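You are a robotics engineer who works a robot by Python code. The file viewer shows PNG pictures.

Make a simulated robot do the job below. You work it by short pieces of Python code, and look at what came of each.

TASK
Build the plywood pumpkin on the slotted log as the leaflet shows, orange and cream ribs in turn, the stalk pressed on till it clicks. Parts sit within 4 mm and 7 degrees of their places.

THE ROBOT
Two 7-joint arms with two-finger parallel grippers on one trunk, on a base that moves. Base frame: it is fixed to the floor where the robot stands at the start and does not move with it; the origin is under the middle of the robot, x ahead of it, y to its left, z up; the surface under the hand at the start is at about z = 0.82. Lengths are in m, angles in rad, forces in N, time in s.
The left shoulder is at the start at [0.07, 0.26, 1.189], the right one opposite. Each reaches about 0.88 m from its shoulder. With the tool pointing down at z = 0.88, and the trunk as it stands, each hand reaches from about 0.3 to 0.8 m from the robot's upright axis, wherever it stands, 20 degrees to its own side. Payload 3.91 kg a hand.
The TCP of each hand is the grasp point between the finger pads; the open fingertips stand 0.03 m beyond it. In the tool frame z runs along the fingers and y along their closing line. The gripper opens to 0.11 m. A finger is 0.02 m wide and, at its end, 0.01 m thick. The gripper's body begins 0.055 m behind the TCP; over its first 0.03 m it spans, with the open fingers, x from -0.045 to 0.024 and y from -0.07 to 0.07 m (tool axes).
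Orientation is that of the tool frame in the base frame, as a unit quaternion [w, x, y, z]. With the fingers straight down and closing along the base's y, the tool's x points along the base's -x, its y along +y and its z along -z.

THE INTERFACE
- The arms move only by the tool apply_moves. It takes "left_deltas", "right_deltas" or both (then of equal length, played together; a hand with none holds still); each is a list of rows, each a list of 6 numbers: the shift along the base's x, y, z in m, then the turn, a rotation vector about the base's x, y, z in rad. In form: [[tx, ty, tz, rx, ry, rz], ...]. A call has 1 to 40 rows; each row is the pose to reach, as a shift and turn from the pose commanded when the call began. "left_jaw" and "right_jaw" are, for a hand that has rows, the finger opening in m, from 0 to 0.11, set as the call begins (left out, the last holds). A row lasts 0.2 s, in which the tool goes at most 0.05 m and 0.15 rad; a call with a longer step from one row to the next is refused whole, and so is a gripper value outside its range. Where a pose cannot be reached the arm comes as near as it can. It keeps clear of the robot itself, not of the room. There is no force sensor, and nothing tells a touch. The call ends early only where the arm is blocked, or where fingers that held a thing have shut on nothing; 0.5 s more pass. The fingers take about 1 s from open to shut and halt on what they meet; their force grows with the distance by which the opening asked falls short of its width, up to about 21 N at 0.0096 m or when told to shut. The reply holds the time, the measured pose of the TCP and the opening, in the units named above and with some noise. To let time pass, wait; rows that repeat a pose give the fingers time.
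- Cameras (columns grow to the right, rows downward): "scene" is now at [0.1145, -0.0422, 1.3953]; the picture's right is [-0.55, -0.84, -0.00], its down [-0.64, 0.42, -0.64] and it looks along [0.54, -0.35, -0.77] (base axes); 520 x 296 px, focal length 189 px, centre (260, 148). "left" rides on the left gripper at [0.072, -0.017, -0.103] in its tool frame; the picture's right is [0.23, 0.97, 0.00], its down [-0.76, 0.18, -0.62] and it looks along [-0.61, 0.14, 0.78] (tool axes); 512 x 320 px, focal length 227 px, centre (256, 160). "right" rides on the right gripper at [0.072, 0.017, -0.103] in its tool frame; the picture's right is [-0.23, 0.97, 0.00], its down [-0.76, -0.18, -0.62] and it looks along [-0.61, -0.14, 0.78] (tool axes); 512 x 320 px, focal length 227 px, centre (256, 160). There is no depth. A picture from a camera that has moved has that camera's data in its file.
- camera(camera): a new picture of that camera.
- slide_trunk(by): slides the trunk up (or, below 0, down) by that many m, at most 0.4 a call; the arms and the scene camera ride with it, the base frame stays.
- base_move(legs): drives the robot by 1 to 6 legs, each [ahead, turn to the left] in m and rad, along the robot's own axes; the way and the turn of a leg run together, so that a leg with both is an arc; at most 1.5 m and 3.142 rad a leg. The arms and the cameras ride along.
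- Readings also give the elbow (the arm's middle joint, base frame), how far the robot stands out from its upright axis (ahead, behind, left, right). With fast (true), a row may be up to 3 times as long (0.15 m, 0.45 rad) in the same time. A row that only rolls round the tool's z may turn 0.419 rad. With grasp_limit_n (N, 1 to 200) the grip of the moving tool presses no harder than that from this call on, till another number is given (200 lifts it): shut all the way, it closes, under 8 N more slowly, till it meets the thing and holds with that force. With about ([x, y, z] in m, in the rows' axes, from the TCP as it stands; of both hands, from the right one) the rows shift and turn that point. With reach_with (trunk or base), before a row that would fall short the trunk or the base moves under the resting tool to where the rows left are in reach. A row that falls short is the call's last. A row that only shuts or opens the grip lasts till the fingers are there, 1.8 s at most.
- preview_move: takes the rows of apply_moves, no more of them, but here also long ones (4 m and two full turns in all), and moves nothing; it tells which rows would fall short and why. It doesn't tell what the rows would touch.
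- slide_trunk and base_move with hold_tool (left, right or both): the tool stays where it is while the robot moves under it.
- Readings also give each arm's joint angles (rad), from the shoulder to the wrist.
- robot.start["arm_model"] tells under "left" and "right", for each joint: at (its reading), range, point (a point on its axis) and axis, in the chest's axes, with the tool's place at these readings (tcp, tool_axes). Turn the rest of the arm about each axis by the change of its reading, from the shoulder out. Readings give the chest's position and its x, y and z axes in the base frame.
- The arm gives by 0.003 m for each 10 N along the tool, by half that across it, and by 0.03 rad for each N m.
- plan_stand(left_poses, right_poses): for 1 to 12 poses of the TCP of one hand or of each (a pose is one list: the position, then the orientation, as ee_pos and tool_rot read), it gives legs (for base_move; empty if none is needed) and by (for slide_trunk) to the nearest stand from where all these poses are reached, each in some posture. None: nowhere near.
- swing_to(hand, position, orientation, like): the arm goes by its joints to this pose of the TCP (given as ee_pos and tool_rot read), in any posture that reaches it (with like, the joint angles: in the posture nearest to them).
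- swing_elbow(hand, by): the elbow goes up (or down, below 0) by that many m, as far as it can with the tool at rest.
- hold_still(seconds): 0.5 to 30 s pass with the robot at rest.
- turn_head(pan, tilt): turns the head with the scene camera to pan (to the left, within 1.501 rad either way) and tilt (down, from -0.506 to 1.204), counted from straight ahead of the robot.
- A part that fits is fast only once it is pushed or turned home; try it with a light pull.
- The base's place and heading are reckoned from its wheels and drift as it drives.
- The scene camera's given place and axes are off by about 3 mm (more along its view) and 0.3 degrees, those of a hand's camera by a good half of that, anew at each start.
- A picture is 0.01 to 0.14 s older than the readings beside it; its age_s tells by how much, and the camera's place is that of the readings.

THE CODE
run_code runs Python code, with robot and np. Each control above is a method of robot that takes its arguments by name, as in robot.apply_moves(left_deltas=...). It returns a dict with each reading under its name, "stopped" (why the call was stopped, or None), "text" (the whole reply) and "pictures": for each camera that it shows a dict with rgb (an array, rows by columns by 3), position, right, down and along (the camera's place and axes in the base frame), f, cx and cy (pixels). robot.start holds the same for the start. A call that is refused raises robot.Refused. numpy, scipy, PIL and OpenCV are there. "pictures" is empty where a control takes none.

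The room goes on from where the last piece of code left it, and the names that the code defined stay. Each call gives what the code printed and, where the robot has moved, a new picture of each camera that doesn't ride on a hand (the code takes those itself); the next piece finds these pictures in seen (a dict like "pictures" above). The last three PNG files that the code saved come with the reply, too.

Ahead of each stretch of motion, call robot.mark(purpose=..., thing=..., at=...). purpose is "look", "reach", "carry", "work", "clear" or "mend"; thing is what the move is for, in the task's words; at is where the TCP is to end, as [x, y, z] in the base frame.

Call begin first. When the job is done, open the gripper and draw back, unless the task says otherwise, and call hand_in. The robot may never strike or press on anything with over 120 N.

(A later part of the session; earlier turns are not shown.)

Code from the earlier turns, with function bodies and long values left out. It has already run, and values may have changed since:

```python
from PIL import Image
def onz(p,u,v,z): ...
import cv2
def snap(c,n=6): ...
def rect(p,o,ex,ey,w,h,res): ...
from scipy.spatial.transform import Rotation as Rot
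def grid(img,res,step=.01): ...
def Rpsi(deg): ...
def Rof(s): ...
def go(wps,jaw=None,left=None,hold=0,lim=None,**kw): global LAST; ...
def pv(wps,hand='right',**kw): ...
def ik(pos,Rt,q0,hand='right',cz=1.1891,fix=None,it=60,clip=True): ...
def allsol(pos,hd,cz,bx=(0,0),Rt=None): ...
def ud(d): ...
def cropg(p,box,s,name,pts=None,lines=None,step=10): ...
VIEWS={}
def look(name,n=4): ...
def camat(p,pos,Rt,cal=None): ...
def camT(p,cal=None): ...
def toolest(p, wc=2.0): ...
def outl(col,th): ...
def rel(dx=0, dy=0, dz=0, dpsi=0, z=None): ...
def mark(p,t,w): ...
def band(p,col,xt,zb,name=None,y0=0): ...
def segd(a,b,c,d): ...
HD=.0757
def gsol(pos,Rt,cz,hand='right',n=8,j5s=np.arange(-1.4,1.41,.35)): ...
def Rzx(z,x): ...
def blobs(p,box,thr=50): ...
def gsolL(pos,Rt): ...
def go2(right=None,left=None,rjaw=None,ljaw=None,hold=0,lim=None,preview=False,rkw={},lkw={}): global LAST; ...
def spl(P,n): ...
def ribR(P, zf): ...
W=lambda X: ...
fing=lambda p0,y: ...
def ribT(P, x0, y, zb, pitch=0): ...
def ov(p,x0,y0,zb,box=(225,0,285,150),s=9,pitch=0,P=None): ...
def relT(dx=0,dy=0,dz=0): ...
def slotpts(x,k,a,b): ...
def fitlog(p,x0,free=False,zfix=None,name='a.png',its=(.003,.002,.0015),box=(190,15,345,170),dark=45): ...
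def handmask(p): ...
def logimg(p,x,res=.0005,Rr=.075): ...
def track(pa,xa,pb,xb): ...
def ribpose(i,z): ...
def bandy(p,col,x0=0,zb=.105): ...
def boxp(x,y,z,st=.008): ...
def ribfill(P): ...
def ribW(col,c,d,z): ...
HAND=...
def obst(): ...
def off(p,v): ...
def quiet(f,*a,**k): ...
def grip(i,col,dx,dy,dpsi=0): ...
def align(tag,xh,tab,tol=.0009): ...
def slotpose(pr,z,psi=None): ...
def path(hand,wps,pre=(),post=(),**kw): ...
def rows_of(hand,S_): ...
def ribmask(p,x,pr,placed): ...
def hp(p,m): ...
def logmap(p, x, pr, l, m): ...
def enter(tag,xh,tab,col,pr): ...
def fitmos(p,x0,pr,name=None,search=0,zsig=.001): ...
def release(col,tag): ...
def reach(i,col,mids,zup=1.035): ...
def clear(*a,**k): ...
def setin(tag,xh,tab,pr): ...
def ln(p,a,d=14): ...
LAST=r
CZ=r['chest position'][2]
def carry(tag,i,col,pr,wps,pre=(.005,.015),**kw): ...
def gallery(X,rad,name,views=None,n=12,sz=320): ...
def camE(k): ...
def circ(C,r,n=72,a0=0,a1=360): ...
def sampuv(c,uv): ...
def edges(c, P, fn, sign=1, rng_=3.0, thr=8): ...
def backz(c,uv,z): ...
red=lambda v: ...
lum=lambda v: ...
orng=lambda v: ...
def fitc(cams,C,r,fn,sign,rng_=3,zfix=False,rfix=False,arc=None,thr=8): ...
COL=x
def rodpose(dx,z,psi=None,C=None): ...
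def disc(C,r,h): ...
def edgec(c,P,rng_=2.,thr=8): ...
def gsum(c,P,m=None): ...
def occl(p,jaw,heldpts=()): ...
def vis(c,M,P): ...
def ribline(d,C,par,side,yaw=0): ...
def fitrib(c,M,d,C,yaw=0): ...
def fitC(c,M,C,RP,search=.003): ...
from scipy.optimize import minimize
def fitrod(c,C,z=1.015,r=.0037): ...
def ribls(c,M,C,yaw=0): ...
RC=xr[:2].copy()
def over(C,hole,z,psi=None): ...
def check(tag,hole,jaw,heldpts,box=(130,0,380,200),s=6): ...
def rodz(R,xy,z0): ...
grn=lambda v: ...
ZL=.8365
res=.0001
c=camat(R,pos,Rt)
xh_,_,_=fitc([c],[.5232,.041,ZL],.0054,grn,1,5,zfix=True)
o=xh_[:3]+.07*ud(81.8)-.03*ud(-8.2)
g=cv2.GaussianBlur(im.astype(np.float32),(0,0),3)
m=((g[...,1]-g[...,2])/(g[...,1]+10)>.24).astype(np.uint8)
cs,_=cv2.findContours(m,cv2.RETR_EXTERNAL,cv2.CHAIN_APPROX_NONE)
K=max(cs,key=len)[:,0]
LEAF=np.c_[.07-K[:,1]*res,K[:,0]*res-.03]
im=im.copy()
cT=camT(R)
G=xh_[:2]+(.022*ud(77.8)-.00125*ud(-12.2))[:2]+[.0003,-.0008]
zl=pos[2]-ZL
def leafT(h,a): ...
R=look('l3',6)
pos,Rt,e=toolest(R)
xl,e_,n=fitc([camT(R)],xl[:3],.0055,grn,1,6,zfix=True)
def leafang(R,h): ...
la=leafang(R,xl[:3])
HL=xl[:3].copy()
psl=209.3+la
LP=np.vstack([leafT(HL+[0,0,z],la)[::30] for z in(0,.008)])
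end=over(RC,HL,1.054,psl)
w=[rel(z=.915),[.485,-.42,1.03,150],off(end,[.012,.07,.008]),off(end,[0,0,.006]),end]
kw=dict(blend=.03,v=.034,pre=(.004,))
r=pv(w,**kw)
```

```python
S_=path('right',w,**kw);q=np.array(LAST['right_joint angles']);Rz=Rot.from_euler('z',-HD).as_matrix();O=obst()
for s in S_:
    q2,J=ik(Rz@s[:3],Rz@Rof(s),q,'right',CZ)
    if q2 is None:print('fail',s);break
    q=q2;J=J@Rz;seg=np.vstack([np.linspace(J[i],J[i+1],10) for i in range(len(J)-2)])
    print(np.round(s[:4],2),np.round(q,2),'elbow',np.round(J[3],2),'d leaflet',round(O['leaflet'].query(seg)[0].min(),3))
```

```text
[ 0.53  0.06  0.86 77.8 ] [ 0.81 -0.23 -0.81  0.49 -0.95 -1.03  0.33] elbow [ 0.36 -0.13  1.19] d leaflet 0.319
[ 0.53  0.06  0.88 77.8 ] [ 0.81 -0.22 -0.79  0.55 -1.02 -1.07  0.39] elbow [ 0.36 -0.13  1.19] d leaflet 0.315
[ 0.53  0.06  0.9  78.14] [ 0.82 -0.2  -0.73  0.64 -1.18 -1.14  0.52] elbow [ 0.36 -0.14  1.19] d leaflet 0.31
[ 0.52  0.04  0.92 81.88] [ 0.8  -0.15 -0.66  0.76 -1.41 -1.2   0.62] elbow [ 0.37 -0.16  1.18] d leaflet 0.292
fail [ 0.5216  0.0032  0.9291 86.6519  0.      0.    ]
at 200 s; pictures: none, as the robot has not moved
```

```python
for s in S_[4::3]:
    o=[x for x in allsol(s[:3],HD,CZ,Rt=Rof(s)) if x[0]=='n-' and x[1]>-.02]
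    ds=[O['leaflet'].query(np.vstack([np.linspace(x[3][i],x[3][i+1],10) for i in range(5)]))[0].min() for x in o]
    print(np.round(s[:4],2),len(o),'min d',round(min(ds),3),'J7',np.round([min((x[2][6]+np.pi)%(2*np.pi)-np.pi for x in o),max((x[2][6]+np.pi)%(2*np.pi)-np.pi for x in o)],2),'elbow z',round(min(x[3][3][2] for x in o),2))
```

```text
[ 0.52  0.    0.93 86.65] 9 min d 0.285 J7 [1.   1.72] elbow z 1.24
[  0.51  -0.09   0.95 100.98] 9 min d 0.238 J7 [0.92 1.39] elbow z 1.26
[  0.51  -0.19   0.97 115.31] 9 min d 0.218 J7 [0.66 1.  ] elbow z 1.29
[  0.5   -0.28   1.   129.64] 8 min d 0.225 J7 [0.28 0.53] elbow z 1.31
[  0.49  -0.38   1.02 143.97] 7 min d 0.206 J7 [-0.18  0.02] elbow z 1.33
[  0.47  -0.47   1.04 161.26] 6 min d 0.198 J7 [-0.72 -0.56] elbow z 1.35
[  0.43  -0.57   1.05 180.57] 5 min d 0.21 J7 [-1.34 -1.19] elbow z 1.36
[  0.4   -0.66   1.06 199.89] 4 min d 0.224 J7 [-2.   -1.86] elbow z 1.37
[  0.38  -0.75   1.06 205.8 ] 4 min d 0.237 J7 [-2.52 -2.27] elbow z 1.37
at 200 s; pictures: none, as the robot has not moved
```

```python
mark('carry','green leaf',over(RC,HL,1.0155,psl));go(w,hold=1,**kw)
R=look('l4',6);pos,Rt,e=toolest(R);print(e*1e3);c=camE('l4')
rt=Rt.T@(np.r_[RC,1.0173]-pos);print('rod in tool by arm',rt*1e3)
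cropg(c,(130,0,380,200),5,'a.png',lines=[circ(np.r_[RC,.983],.0293)])
cropg(camT(R),(210,45,290,115),14,'b.png',lines=[leafT(HL,la),circ(HL,.0056),(circ(rt,.0036),(255,0,0,200))])
```

```text
t 207.3 stop None cmd [  0.3778  -0.757    1.054  205.8      0.       0.    ] err mm [-1.9  1.8 -0.3] mrad [-6.3  0.6  1.4] jaw 0.0366 
  q [1.396, 1.431, -1.864, 0.969, -1.161, 0.232, -2.358] elbow [0.1967, -0.6195, 1.4029] chest [0.0005, 0.0002, 1.4254]
[[-2.5619  0.8988  1.1016 -5.4543 -2.6155  2.4479]
 [-1.9231  1.7885 -0.3    -6.2925  0.6098  1.3547]]
rod in tool by arm [22.7557 -0.2013 36.8811]
at 207 s; pictures: scene, a.png, b.png
```

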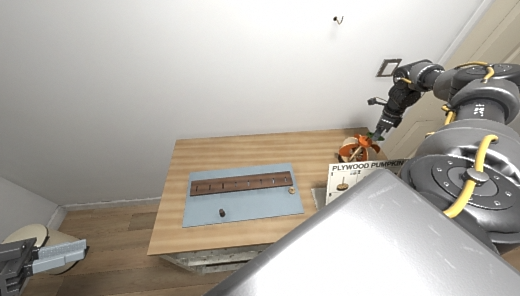

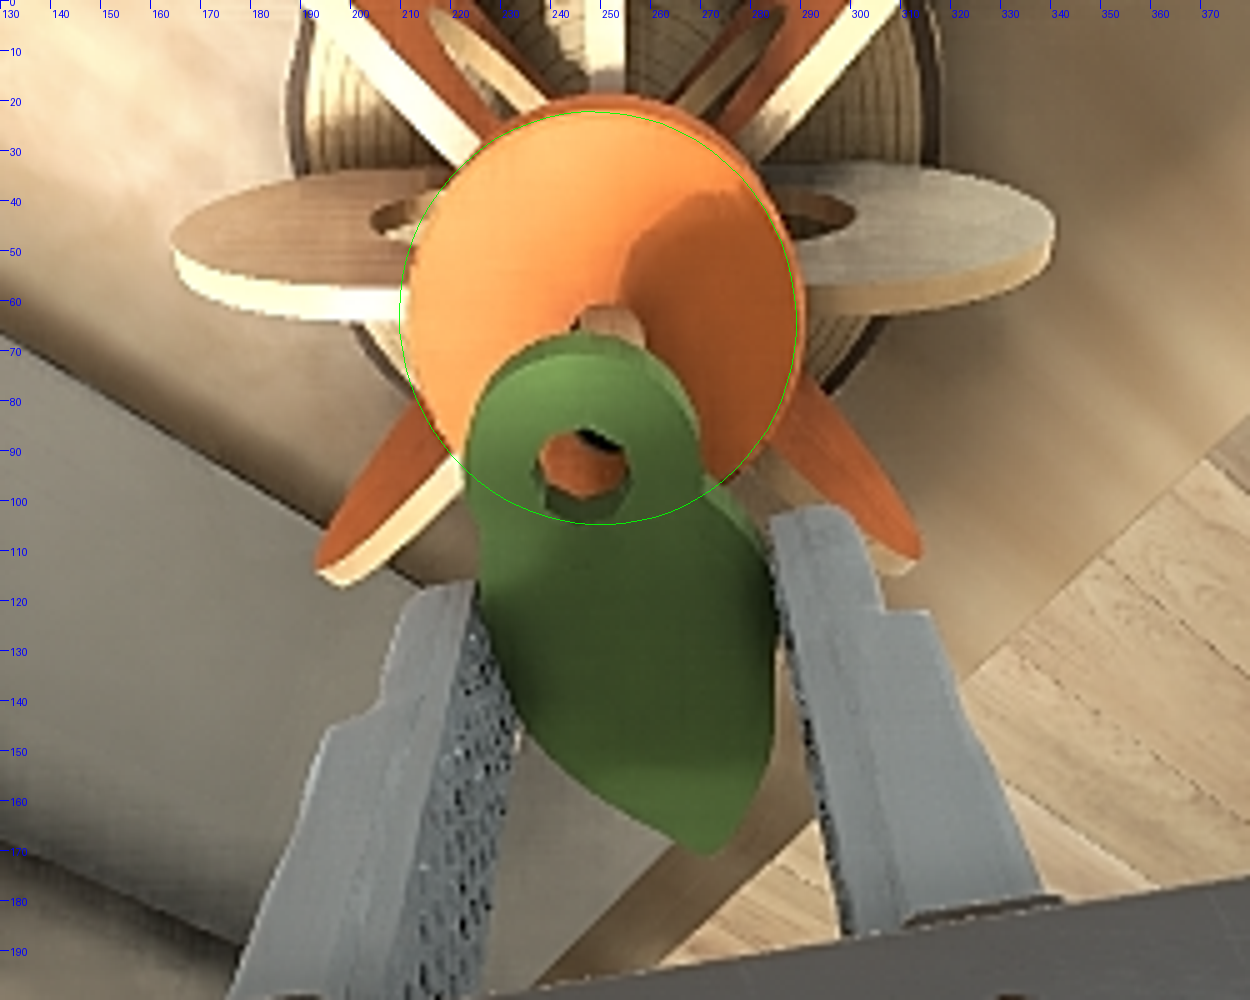

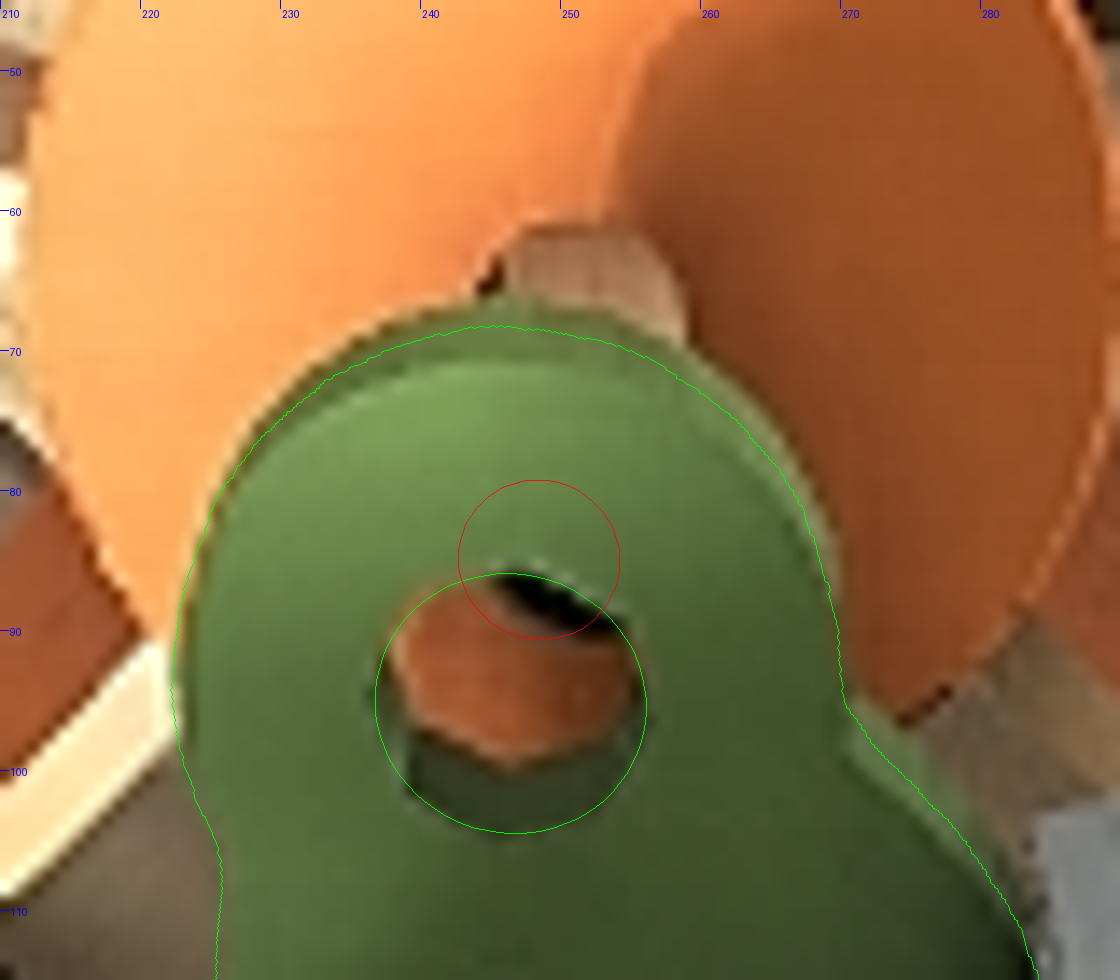

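```python
def fitg(c,f,x0,M=None,step=.3):
    ms=[vis(c,M,P) if M is not None else np.ones(len(P),bool) for P in f(np.array(x0))]
    F=lambda x:-sum(gsum(c,P,m) for P,m in zip(f(x/1e3),ms));x0=np.array(x0)*1e3;n=len(x0)
    g=np.arange(-3,3.1,.5);x0=min((x0+np.r_[a,b,np.zeros(n-2)] for a in g for b in g),key=F)
    return minimize(F,x0,method='Nelder-Mead',options=dict(initial_simplex=x0+np.vstack([np.zeros(n),np.eye(n)*step]))).x/1e3
def capfit(tag,jaw,heldpts):
    R=VIEWS[tag];pos,Rt,e=toolest(R);c=camE(tag);M=occl(R,jaw,heldpts);d=c['position'][:2]-RC;b=np.degrees(np.arctan2(d[1],d[0]))
    f=lambda x:[circ([x[0],x[1],.983],.0293,100,b+65,b+295),circ([x[0],x[1],.967],.0293,50,b-60,b+60)]
    x=fitg(c,f,RC,M);rt=Rt.T@(np.r_[x,1.0173]-pos);print('cap centre',np.round(x*1e3,1),'in tool at rod top',np.round(rt*1e3,2));return x,rt,f(x)
x,rt,ls=capfit('l4',.0366,[LP])
x9,rt9,ls9=capfit('c9',.07,[])
c9=camE('c9');print('rod top c9',fitrod(c9,RC,1.0173)*1e3)
print('rod foot',Rt.T@(np.r_[onz(c,252.4,67.3,.9845)[:2],1.0173]-pos)*1e3,'hole',HL*1e3)
cropg(c,(200,10,300,115),10,'b.png',lines=ls+[circ(np.r_[x,.9845],.0047),circ(np.r_[x,1.0173],.0036),circ(np.r_[x,1.016],.0047)])
```

```text
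cap centre [ 397.6 -747.4] in tool at rod top [22.66  1.01 36.88]
cap centre [ 397.1 -746.1] in tool at rod top [  1.56  -0.36 -17.43]
rod top c9 [ 397.1036 -747.3341    3.7662]
rod foot [23.3118  2.0457 36.8871] hole [22.0079 -1.2102 22.9725]
at 207 s; pictures: b.png
```

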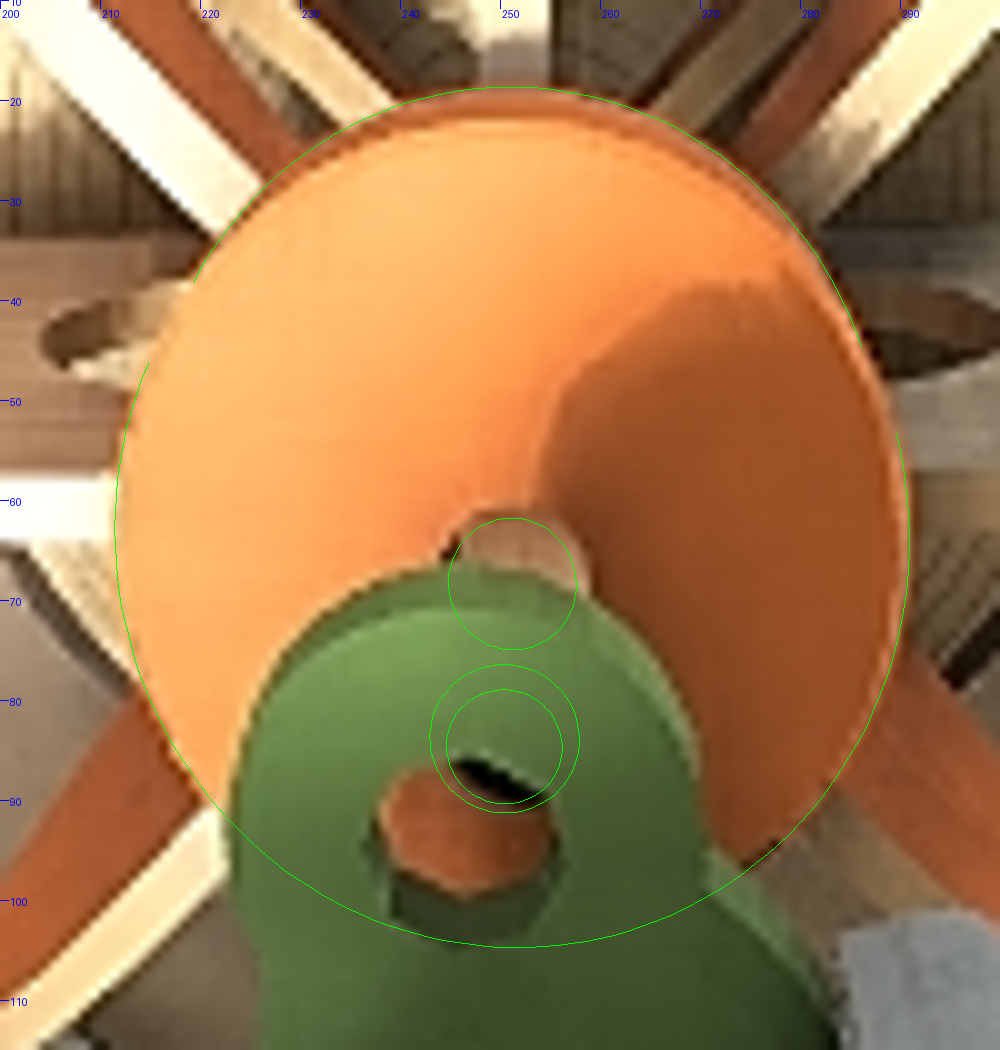

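```python
go([rel(.0008,.0023,-.003)],hold=1)
def leafcheck(tag):
    R=look(tag,6);pos,Rt,e=toolest(R);print(e*1e3);c=camE(tag);x,rt,ls=capfit(tag,.0366,[LP]);rt=rt+[.0005,.0007,0];print('OFFSET',(rt-HL)*1e3)
    cropg(camT(R),(210,45,290,125),12,'b.png',lines=[leafT(HL,la),circ(HL,.0056),(circ(rt+[0,0,.0013],.0047),(255,0,0,200))]);return rt-HL
d=leafcheck('l5')
```

```text
t 207.9 stop None cmd [  0.3795  -0.7587   1.051  205.8      0.       0.    ] err mm [-1.8  0.8 -1.2] mrad [-6.7  2.6  1.4] jaw 0.0366 
  q [1.381, 1.414, -1.871, 0.937, -1.147, 0.251, -2.363] elbow [0.2025, -0.6144, 1.3992] chest [0.0009, -0.0, 1.4254]
[[-0.8988  0.9221 -1.3305 -5.1174 -0.218   4.299 ]
 [-1.8444  0.8111 -1.2    -6.7388  2.5585  1.3547]]
cap centre [ 397.4 -746.8] in tool at rod top [21.79 -2.33 33.02]
OFFSET [ 0.2788 -0.4183 10.0498]
at 208 s; pictures: scene, b.png
```

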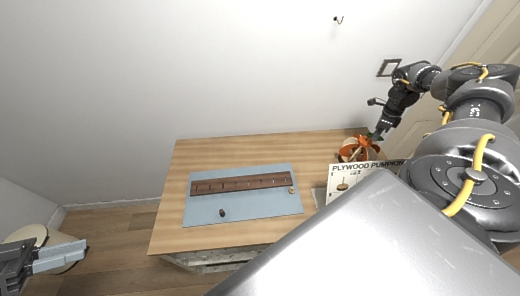

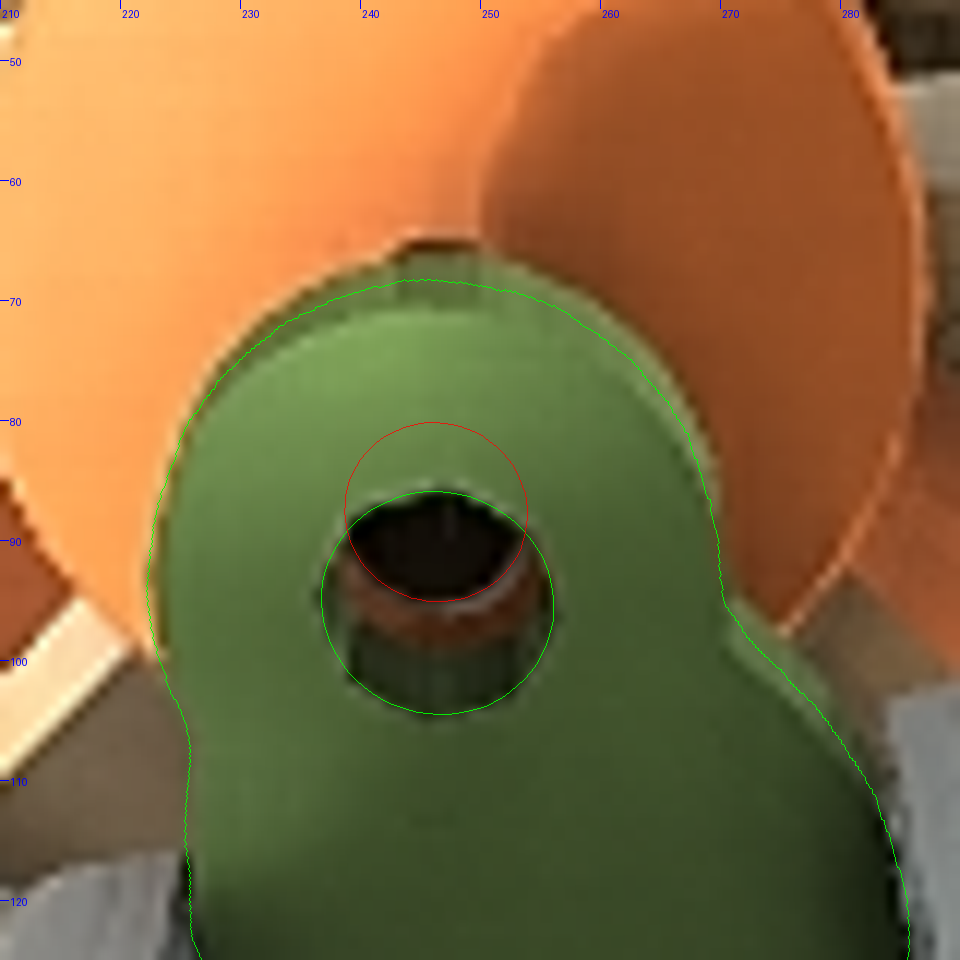

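```python
go([rel(0,-.0005,z=1.042)],v=.005)
d=leafcheck('l6')
```

```text
t 209.0 stop None cmd [  0.3793  -0.7583   1.042  205.8      0.       0.    ] err mm [-1.6  0.8  0.3] mrad [ 4.8 -3.   1.8] jaw 0.0366 
  q [1.351, 1.398, -1.878, 0.911, -1.121, 0.283, -2.363] elbow [0.2087, -0.6129, 1.3946] chest [0.0003, 0.0003, 1.4254]
[[-1.2566  0.7112  0.6917  2.3523 -2.3516  4.7036]
 [-1.6268  0.7609  0.3     4.7948 -3.0078  1.8028]]
cap centre [ 396.8 -746.5] in tool at rod top [21.26 -2.32 24.99]
OFFSET [-0.2431 -0.406   2.0201]
at 209 s; pictures: scene, b.png
```

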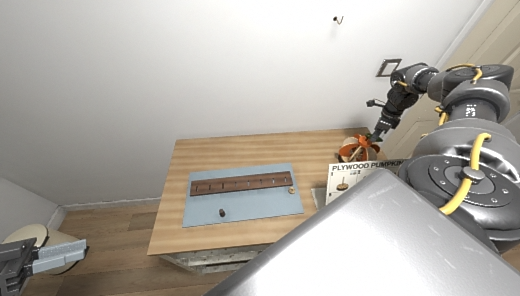

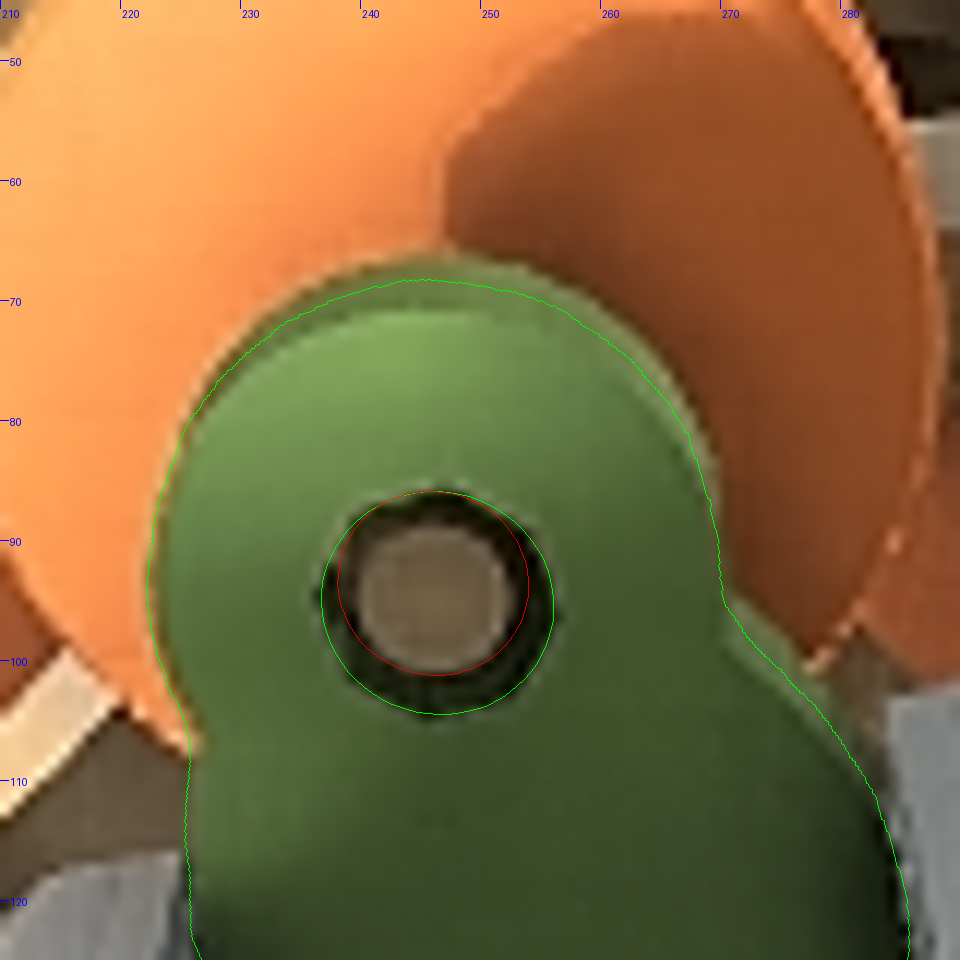

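```python
go([rel(0,-.0002,z=1.0152)],v=.009,post=(.0015,))
R=look('l7');print(toolest(R)[2]*1e3);cropg(camT(R),(170,30,350,200),5,'a.png',lines=[leafT(HL,la)])
assert LAST['right_ee_pos'][2]<1.019
mark('clear','green leaf',rel(z=1.06));go([rel(z=1.016)],jaw=.048)
R=look('l8');cropg(camT(R),(170,30,350,200),5,'b.png',lines=[leafT(HL,la)])
for z0 in np.arange(-.05,-.32,-.03):
    m=(HAND[:,2]<=z0)&(HAND[:,2]>z0-.03)
    if m.any():print(round(z0,2),HAND[m].min(0)[:2],HAND[m].max(0)[:2])
w=[rel(z=1.058),[.42,-.62,1.06,190],[.47,-.45,1.0,165],[*COL[:2]+[.004,0],.915,158.2],[*COL[:2],.885,158.2]]
kw=dict(blend=.02,v=.04)
r=pv(w+[[*COL[:2],.86,158.2]],**kw);clear(w+[[*COL[:2],.86,158.2]],None,.048,blend=.02)
S_=path('right',w+[[*COL[:2],.86,158.2]],**kw)
for s in S_[4::2]:
    o=[x for x in allsol(s[:3],HD,CZ,Rt=Rof(s)) if x[0]=='n-' and x[1]>-.02]
    ds=[O['leaflet'].query(np.vstack([np.linspace(x[3][i],x[3][i+1],20) for i in range(6)]))[0].min() for x in o]
    print(np.round(s[:4],2),len(o),'min d',round(min(ds),3),round(max(ds),3),'elbow',np.round(o[0][3][3],2),np.round(o[-1][3][3],2),'wrist',np.round(o[0][3][4:],2).tolist())
```

```text
t 210.6 stop None cmd [  0.3792  -0.7581   1.0152 205.8      0.       0.    ] err mm [-1.5 -0.1  0.1] mrad [-1.1 -4.3 -0.6] jaw 0.0366 
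  q [1.257, 1.363, -1.887, 0.883, -1.025, 0.328, -2.323] elbow [0.2122, -0.6103, 1.384] chest [0.0001, 0.0002, 1.4254]
[[-1.8209  0.2734 -0.3948  1.5826 -2.3388  1.6386]
 [-1.5397 -0.1191  0.1    -1.0563 -4.3448 -0.5941]]
t 211.3 stop None cmd [  0.3792  -0.7581   1.016  205.8      0.       0.    ] err mm [ 1.1  0.8 -0.8] mrad [ 0.9 -3.9 -0.6] jaw 0.0484 
  q [1.257, 1.36, -1.887, 0.876, -1.025, 0.332, -2.325] elbow [0.2177, -0.6101, 1.3829] chest [0.0007, -0.0, 1.4254]
-0.05 [-0.045 -0.07 ] [0.026 0.07 ]
-0.08 [-0.045 -0.07 ] [0.108 0.07 ]
-0.11 [-0.045 -0.07 ] [0.108 0.07 ]
-0.14 [-0.04 -0.04] [0.108 0.045]
-0.17 [-0.04 -0.04] [0.04 0.04]
-0.2 [-0.04 -0.04] [0.04 0.04]
-0.23 [-0.04 -0.04] [0.04 0.04]
-0.26 [-0.04 -0.04] [0.04 0.04]
-0.29 [-0.04 -0.04] [0.04 0.04]
16 every row is in reach
   ('fing', 'rod') 0.0136 [  0.389  -0.723   1.059 201.83 ]
   ('fing', 'p149.3') 0.015 [  0.379  -0.758   1.02  205.8  ]
   ('fing', 'p284.3') 0.0169 [  0.379  -0.758   1.02  205.8  ]
   ('fing', 'p239.3') 0.0208 [  0.379  -0.758   1.02  205.8  ]
   ('fing', 'p104.3') 0.0209 [  0.379  -0.758   1.02  205.8  ]
   ('hand', 'leaflet') 0.0399 [  0.411  -0.365   0.919 158.635]
[  0.42  -0.64   1.06 191.85] 4 min d 0.192 0.192 elbow [ 0.2  -0.62  1.43] [ 0.19 -0.62  1.37] wrist [[0.41, -0.63, 1.33], [0.42, -0.64, 1.25], [0.42, -0.64, 1.19]]
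[  0.44  -0.56   1.04 181.87] 5 min d 0.173 0.173 elbow [ 0.24 -0.6   1.43] [ 0.21 -0.61  1.35] wrist [[0.44, -0.56, 1.31], [0.44, -0.56, 1.23], [0.44, -0.56, 1.18]]
[  0.46  -0.49   1.02 171.54] 7 min d 0.152 0.152 elbow [ 0.3  -0.57  1.44] [ 0.25 -0.59  1.33] wrist [[0.46, -0.49, 1.28], [0.46, -0.49, 1.21], [0.46, -0.49, 1.15]]
[  0.46  -0.43   0.98 163.5 ] 8 min d 0.125 0.125 elbow [ 0.35 -0.53  1.43] [ 0.27 -0.56  1.29] wrist [[0.46, -0.43, 1.25], [0.46, -0.43, 1.17], [0.46, -0.43, 1.12]]
[  0.42  -0.38   0.93 159.72] 9 min d 0.101 0.101 elbow [ 0.37 -0.51  1.39] [ 0.26 -0.54  1.24] wrist [[0.44, -0.39, 1.2], [0.42, -0.38, 1.12], [0.42, -0.38, 1.07]]
[  0.4   -0.36   0.87 158.2 ] 10 min d 0.06 0.101 elbow [ 0.38 -0.48  1.34] [ 0.22 -0.51  1.17] wrist [[0.42, -0.37, 1.14], [0.4, -0.36, 1.06], [0.4, -0.36, 1.01]]
at 211 s; pictures: scene, a.png, b.png
```

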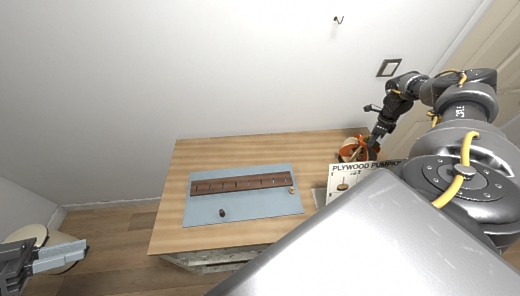

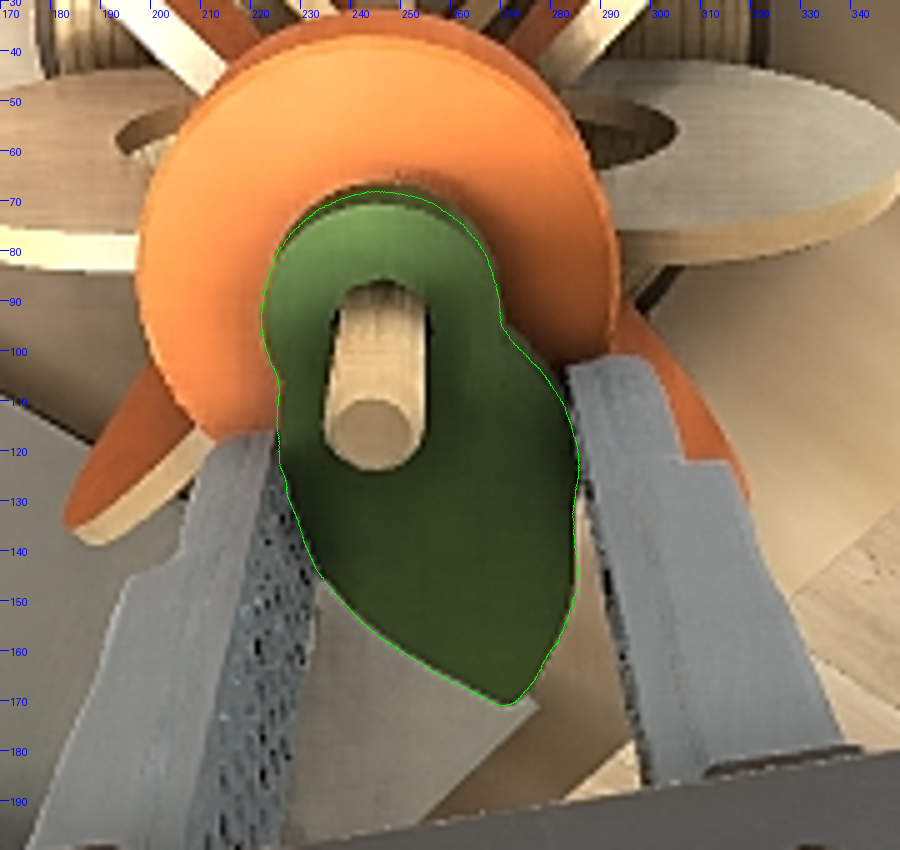

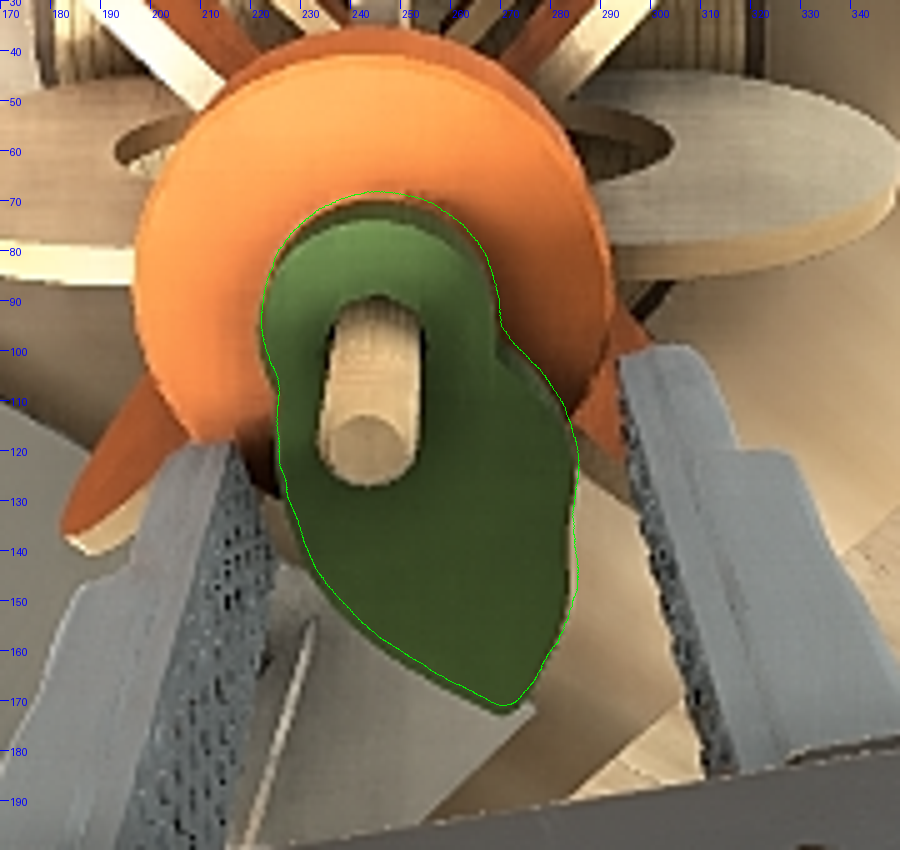

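```python
o=[x for x in allsol([*COL[:2],.86],HD,CZ,Rt=Rpsi(158.2)) if x[0]=='n-' and x[1]>-.02]
for x in o:print(np.round(x[2],2),np.round(x[3][3],2),round(O['leaflet'].query(np.linspace(x[3][3],x[3][4],30))[0].min(),3))
w=[rel(z=1.06),[.43,-.62,1.06,190],[.475,-.45,1.0,165],[*COL[:2]+[.006,0],.925,158.2],[*COL[:2],.895,158.2]]
mark('reach','collar',[*COL[:2],.86]);go(w,hold=1,**kw)
R=look('k1',6);c=camE('k1');print(toolest(R)[2]*1e3)
xk,e,n=fitc([c],COL[:3],COL[3],orng,-1,5,zfix=True);print(xk,e,n)
cropg(c,(130,20,400,220),4,'a.png',lines=[circ(xk[:3],xk[3])])
Sx=snap('scene');cropg(Sx,(260,60,420,220),6,'b.png')
```

```text
[ 1.32  0.76 -2.48  1.7  -0.5  -0.3  -0.26] [ 0.38 -0.48  1.33] 0.112
[ 1.24  0.82 -2.32  1.69 -0.6  -0.32 -0.32] [ 0.36 -0.5   1.31] 0.109
[ 1.15  0.87 -2.13  1.69 -0.7  -0.36 -0.39] [ 0.34 -0.51  1.3 ] 0.105
[ 1.03  0.91 -1.92  1.67 -0.8  -0.39 -0.45] [ 0.32 -0.52  1.28] 0.1
[ 0.89  0.93 -1.7   1.66 -0.9  -0.44 -0.52] [ 0.3  -0.52  1.26] 0.093
[ 0.75  0.94 -1.46  1.65 -1.   -0.49 -0.58] [ 0.28 -0.53  1.24] 0.085
[ 0.6   0.92 -1.21  1.63 -1.1  -0.55 -0.65] [ 0.26 -0.53  1.22] 0.076
[ 0.47  0.89 -0.98  1.62 -1.2  -0.62 -0.71] [ 0.24 -0.52  1.2 ] 0.065
[ 0.36  0.83 -0.76  1.6  -1.3  -0.69 -0.77] [ 0.22 -0.51  1.18] 0.054
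[ 0.27  0.76 -0.56  1.58 -1.4  -0.77 -0.83] [ 0.21 -0.49  1.16] 0.042
t 215.0 stop None cmd [  0.4029  -0.3596   0.895  158.2      0.       0.    ] err mm [-1.6  4.3 -1.5] mrad [-2.3 -1.6  4.1] jaw 0.0484 
  q [1.054, 0.958, -1.857, 1.78, -0.909, -0.422, -0.4] elbow [0.3165, -0.5277, 1.2986] chest [0.0014, 0.0013, 1.4245]
[[-1.5787  3.1043 -0.9793 -1.2715 -0.4176  5.2332]
 [-1.6468  4.3127 -1.5    -2.3429 -1.5863  4.1324]]
[ 0.4033 -0.3613  0.8382  0.0159] 0.07882139629303286 71
at 215 s; pictures: scene, a.png, b.png
```

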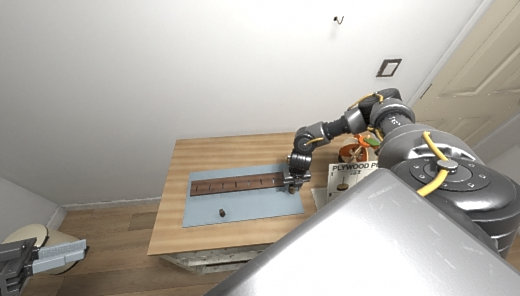

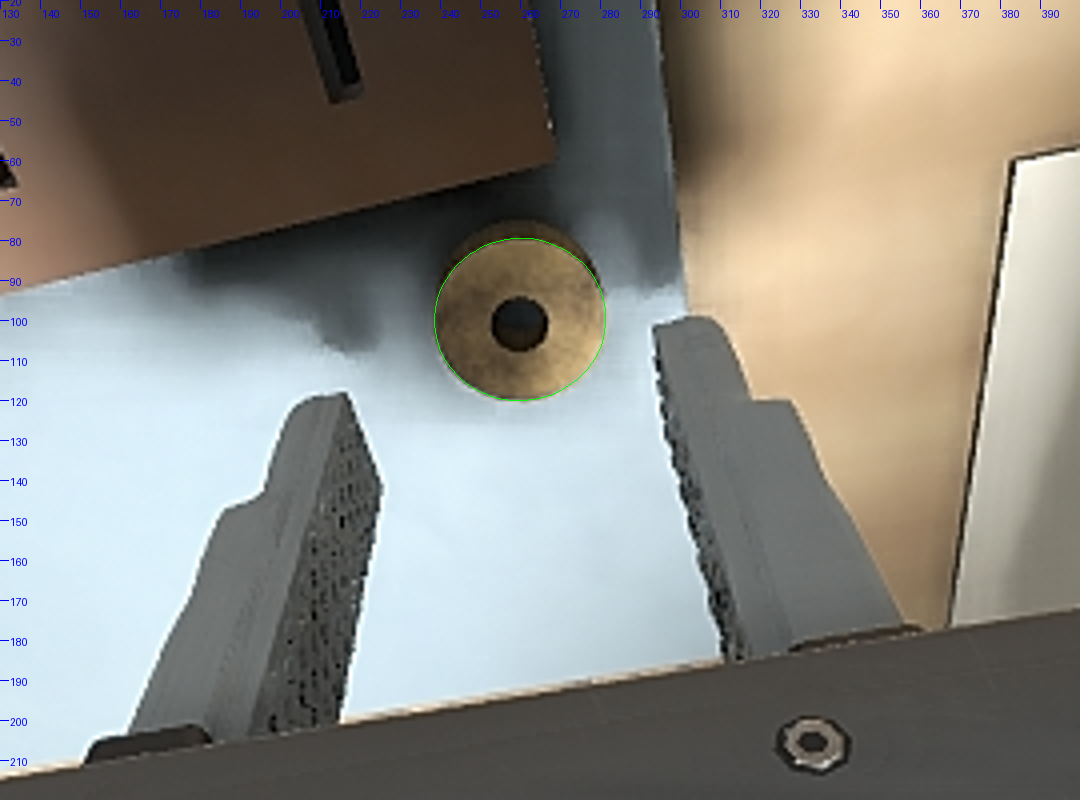

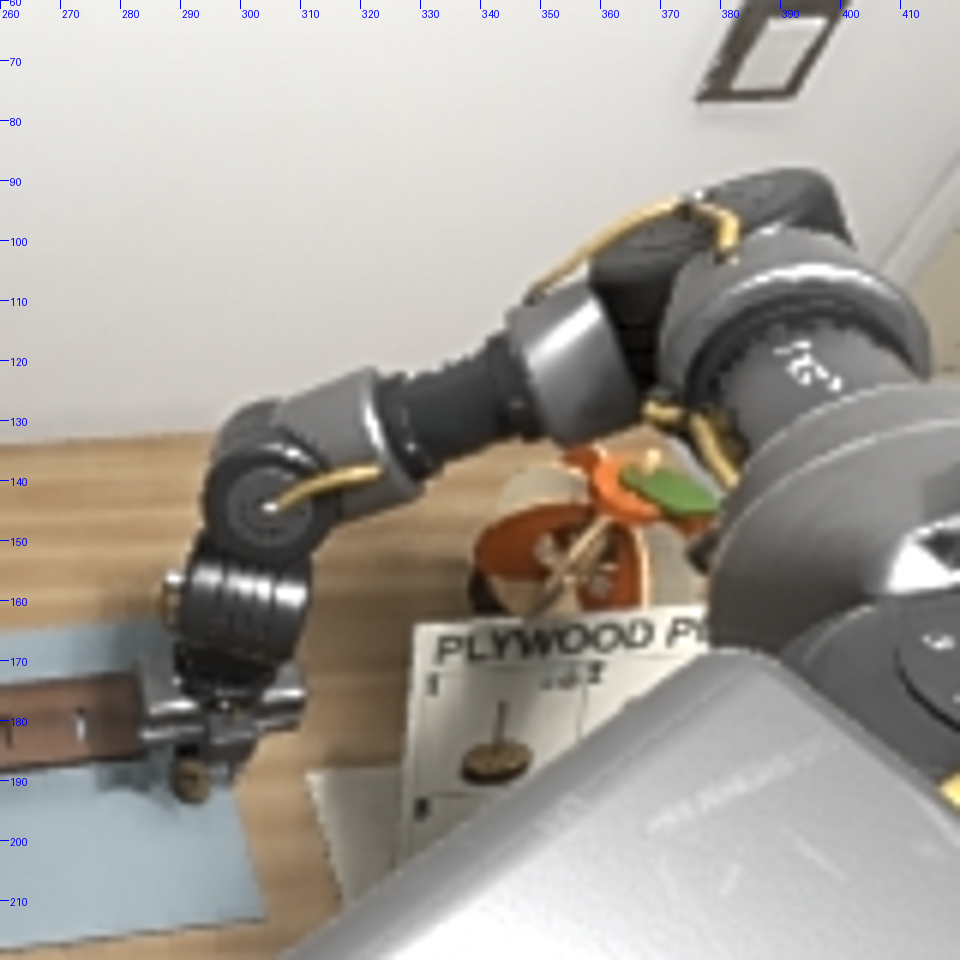

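```python
go([[.4030,-.3606,.8600,158.2]],v=.015,post=(.0015,))
R=look('k2',6);pos,Rt,e=toolest(R);print(e*1e3)
xk,e_,n=fitc([camT(R)],[0,0,pos[2]-.8382],.016,orng,-1,7,zfix=True);print('tool',xk,e_,n)
cropg(camT(R),(190,70,330,190),6,'a.png',lines=[circ(xk[:3],xk[3])])
assert np.abs(xk[:2]).max()<.003
go([rel(0,xk[1]*.5)],jaw=0.0,hold=1)
R=look('k3',6);pos,Rt,e=toolest(R);print(e*1e3)
xk,e_,n=fitc([camT(R)],[xk[0],0,pos[2]-.8382],.016,orng,-1,4,zfix=True);print('tool',xk,e_,n)
xkh,e_,n=fitc([camT(R)],xk[:3],.0053,red,1,4,zfix=True);print('hole',xkh,e_,n)
cropg(camT(R),(210,85,305,165),11,'b.png',lines=[circ(xk[:3],xk[3]),circ(xkh[:3],xkh[3]),circ(xk[:3]+[0,0,.01],xk[3])])
```

```text
t 216.2 stop None cmd [  0.403   -0.3606   0.86   158.2      0.       0.    ] err mm [-1.1  1.4 -1.4] mrad [-2.3 -1.6  6.5] jaw 0.0484 
  q [0.984, 0.916, -1.864, 1.669, -0.822, -0.412, -0.475] elbow [0.3171, -0.5208, 1.2765] chest [0.0012, 0.0009, 1.4245]
[[-0.8739  1.6185 -1.1617 -0.7111 -0.5177  4.0987]
 [-1.1     1.4    -1.4    -2.3411 -1.585   6.4701]]
tool [0.001  0.0002 0.0212 0.0161] 0.07842242366238455 66
t 217.2 stop None cmd [  0.403   -0.3607   0.86   158.2      0.       0.    ] err mm [-1.6  1.4 -2.3] mrad [-4.3 -1.2 -3.7] jaw 0.0303 
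  q [0.983, 0.92, -1.861, 1.669, -0.822, -0.412, -0.469] elbow [0.3145, -0.5194, 1.2791] chest [0.0012, 0.0008, 1.4245]
[[-2.0461  0.1834  0.3978 -1.8323 -0.4012 -0.7644]
 [-1.5664  1.3841 -2.3    -4.3043 -1.207  -3.7233]]
tool [ 0.0011 -0.      0.0213  0.016 ] 0.07961293210459464 50
hole [ 0.0009 -0.      0.0213  0.0055] 0.06307802870078767 73
at 217 s; pictures: scene, a.png, b.png
```

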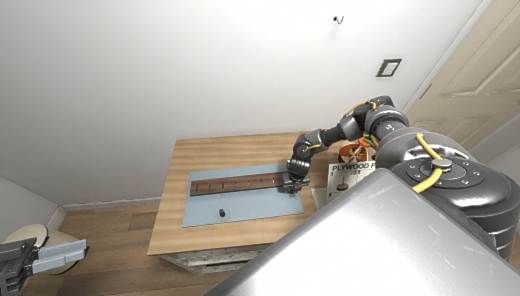

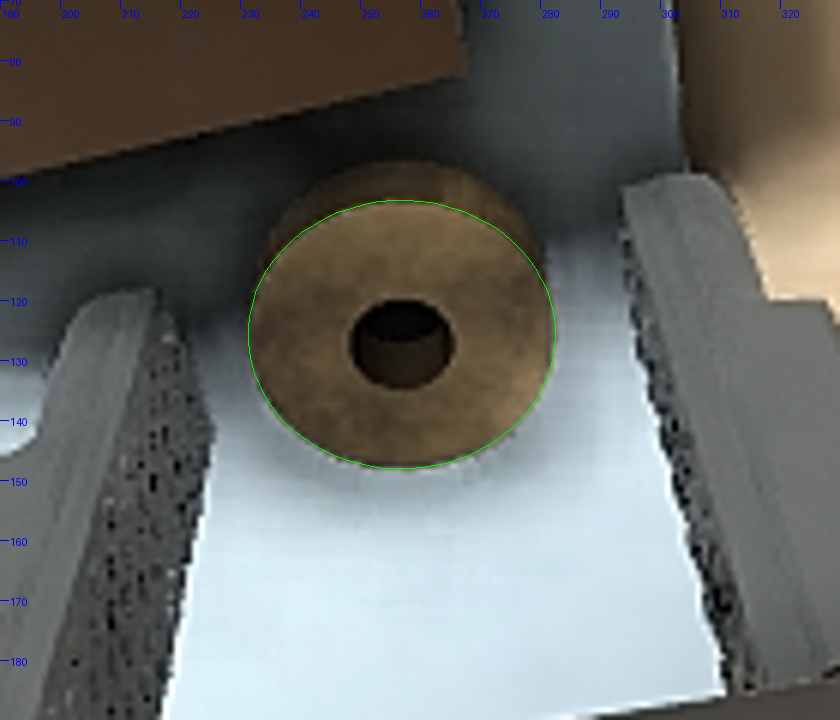

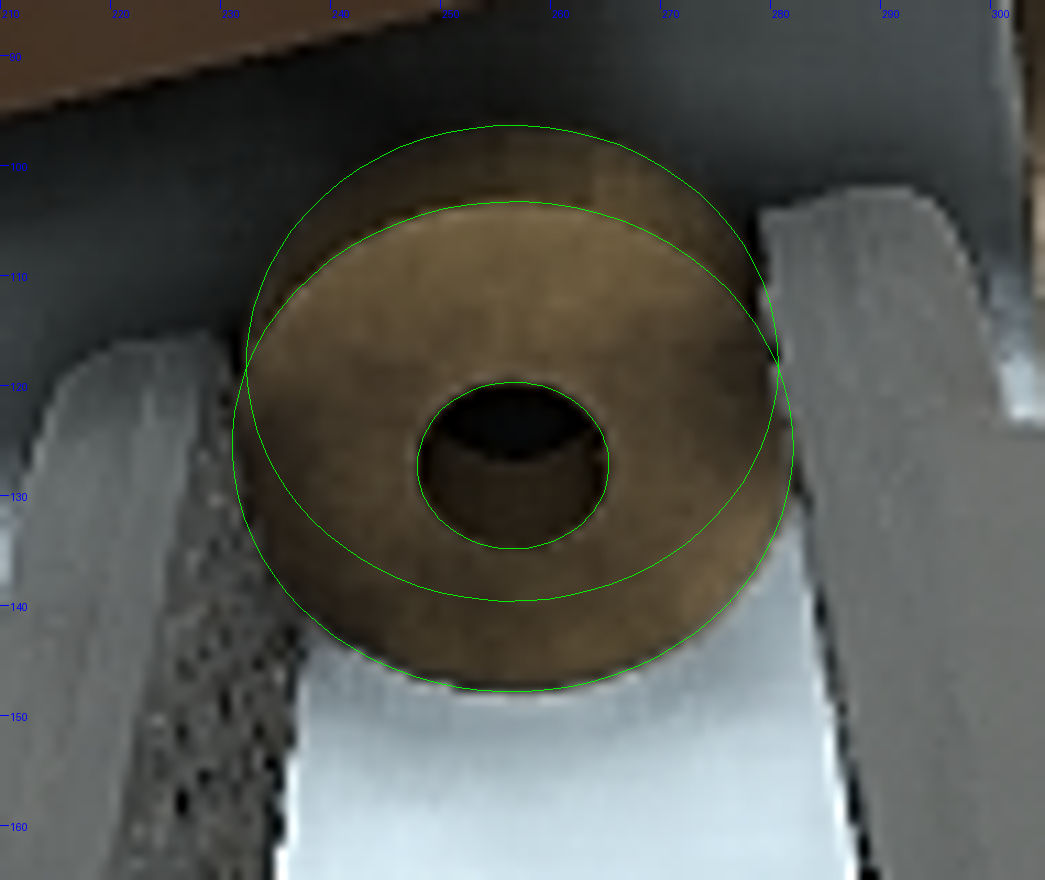

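```python
RC=np.array([.3971,-.7467]);HK=np.array([.001,0,.0211]);KP=disc(HK,.016,.01)
end=over(RC+[.0006,-.0005],HK,1.0535,205.8)
w=[rel(z=.90),[.475,-.45,1.0,170],off(end,[.02,.11,.008]),off(end,[0,0,.006]),end]
kw=dict(blend=.025,v=.032,pre=(.004,))
r=pv(w,**kw);clear(w,KP,.031,blend=.025);assert 'every row' in r['text']
mark('carry','collar',over(RC,HK,1.0235,205.8));go(w,hold=2,**kw)
def kcheck(tag):
    R=look(tag,6);pos,Rt,e=toolest(R);print(e*1e3);c=camE(tag);x,rt,ls=capfit(tag,.0303,[KP]);rt=rt+[.0005,.0007,0];print('OFFSET',(rt-HK)*1e3)
    cropg(c,(160,30,360,190),6,'a.png',lines=ls)
    cropg(camT(R),(215,75,300,155),12,'b.png',lines=[circ(HK,.016),circ(HK,.0055),(circ(rt+[0,0,.0013],.0047),(255,0,0,200))]);return rt-HK
d=kcheck('k4')
```

```text
19 every row is in reach
   ('held', 'rod') 0.0082 [  0.397  -0.748   1.054 205.8  ]
   ('fing', 'rod') 0.0149 [  0.4   -0.73   1.06 205.8 ]
   ('hand', 'leaflet') 0.0436 [  0.41   -0.369   0.908 159.33 ]
   ('held', 'p149.3') 0.0474 [  0.397  -0.748   1.054 205.8  ]
   ('held', 'p194.3') 0.0474 [  0.397  -0.748   1.054 205.8  ]
t 221.6 stop None cmd [  0.3968  -0.7476   1.0535 205.8      0.       0.    ] err mm [-2.9 -3.2  0.1] mrad [-3.9 -0.9 -4.5] jaw 0.0303 
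  q [1.468, 1.379, -1.97, 0.932, -1.143, 0.271, -2.323] elbow [0.2162, -0.6142, 1.4002] chest [-0.0011, 0.0004, 1.424]
[[-2.0934 -2.1738  0.4024 -4.0406 -0.8804 -2.1838]
 [-2.8997 -3.1648  0.1    -3.9001 -0.8932 -4.4945]]
cap centre [ 396.8 -745.8] in tool at rod top [ 2.51 -2.42 36.32]
OFFSET [ 2.0065 -1.7203 15.2197]
at 222 s; pictures: scene, a.png, b.png
```

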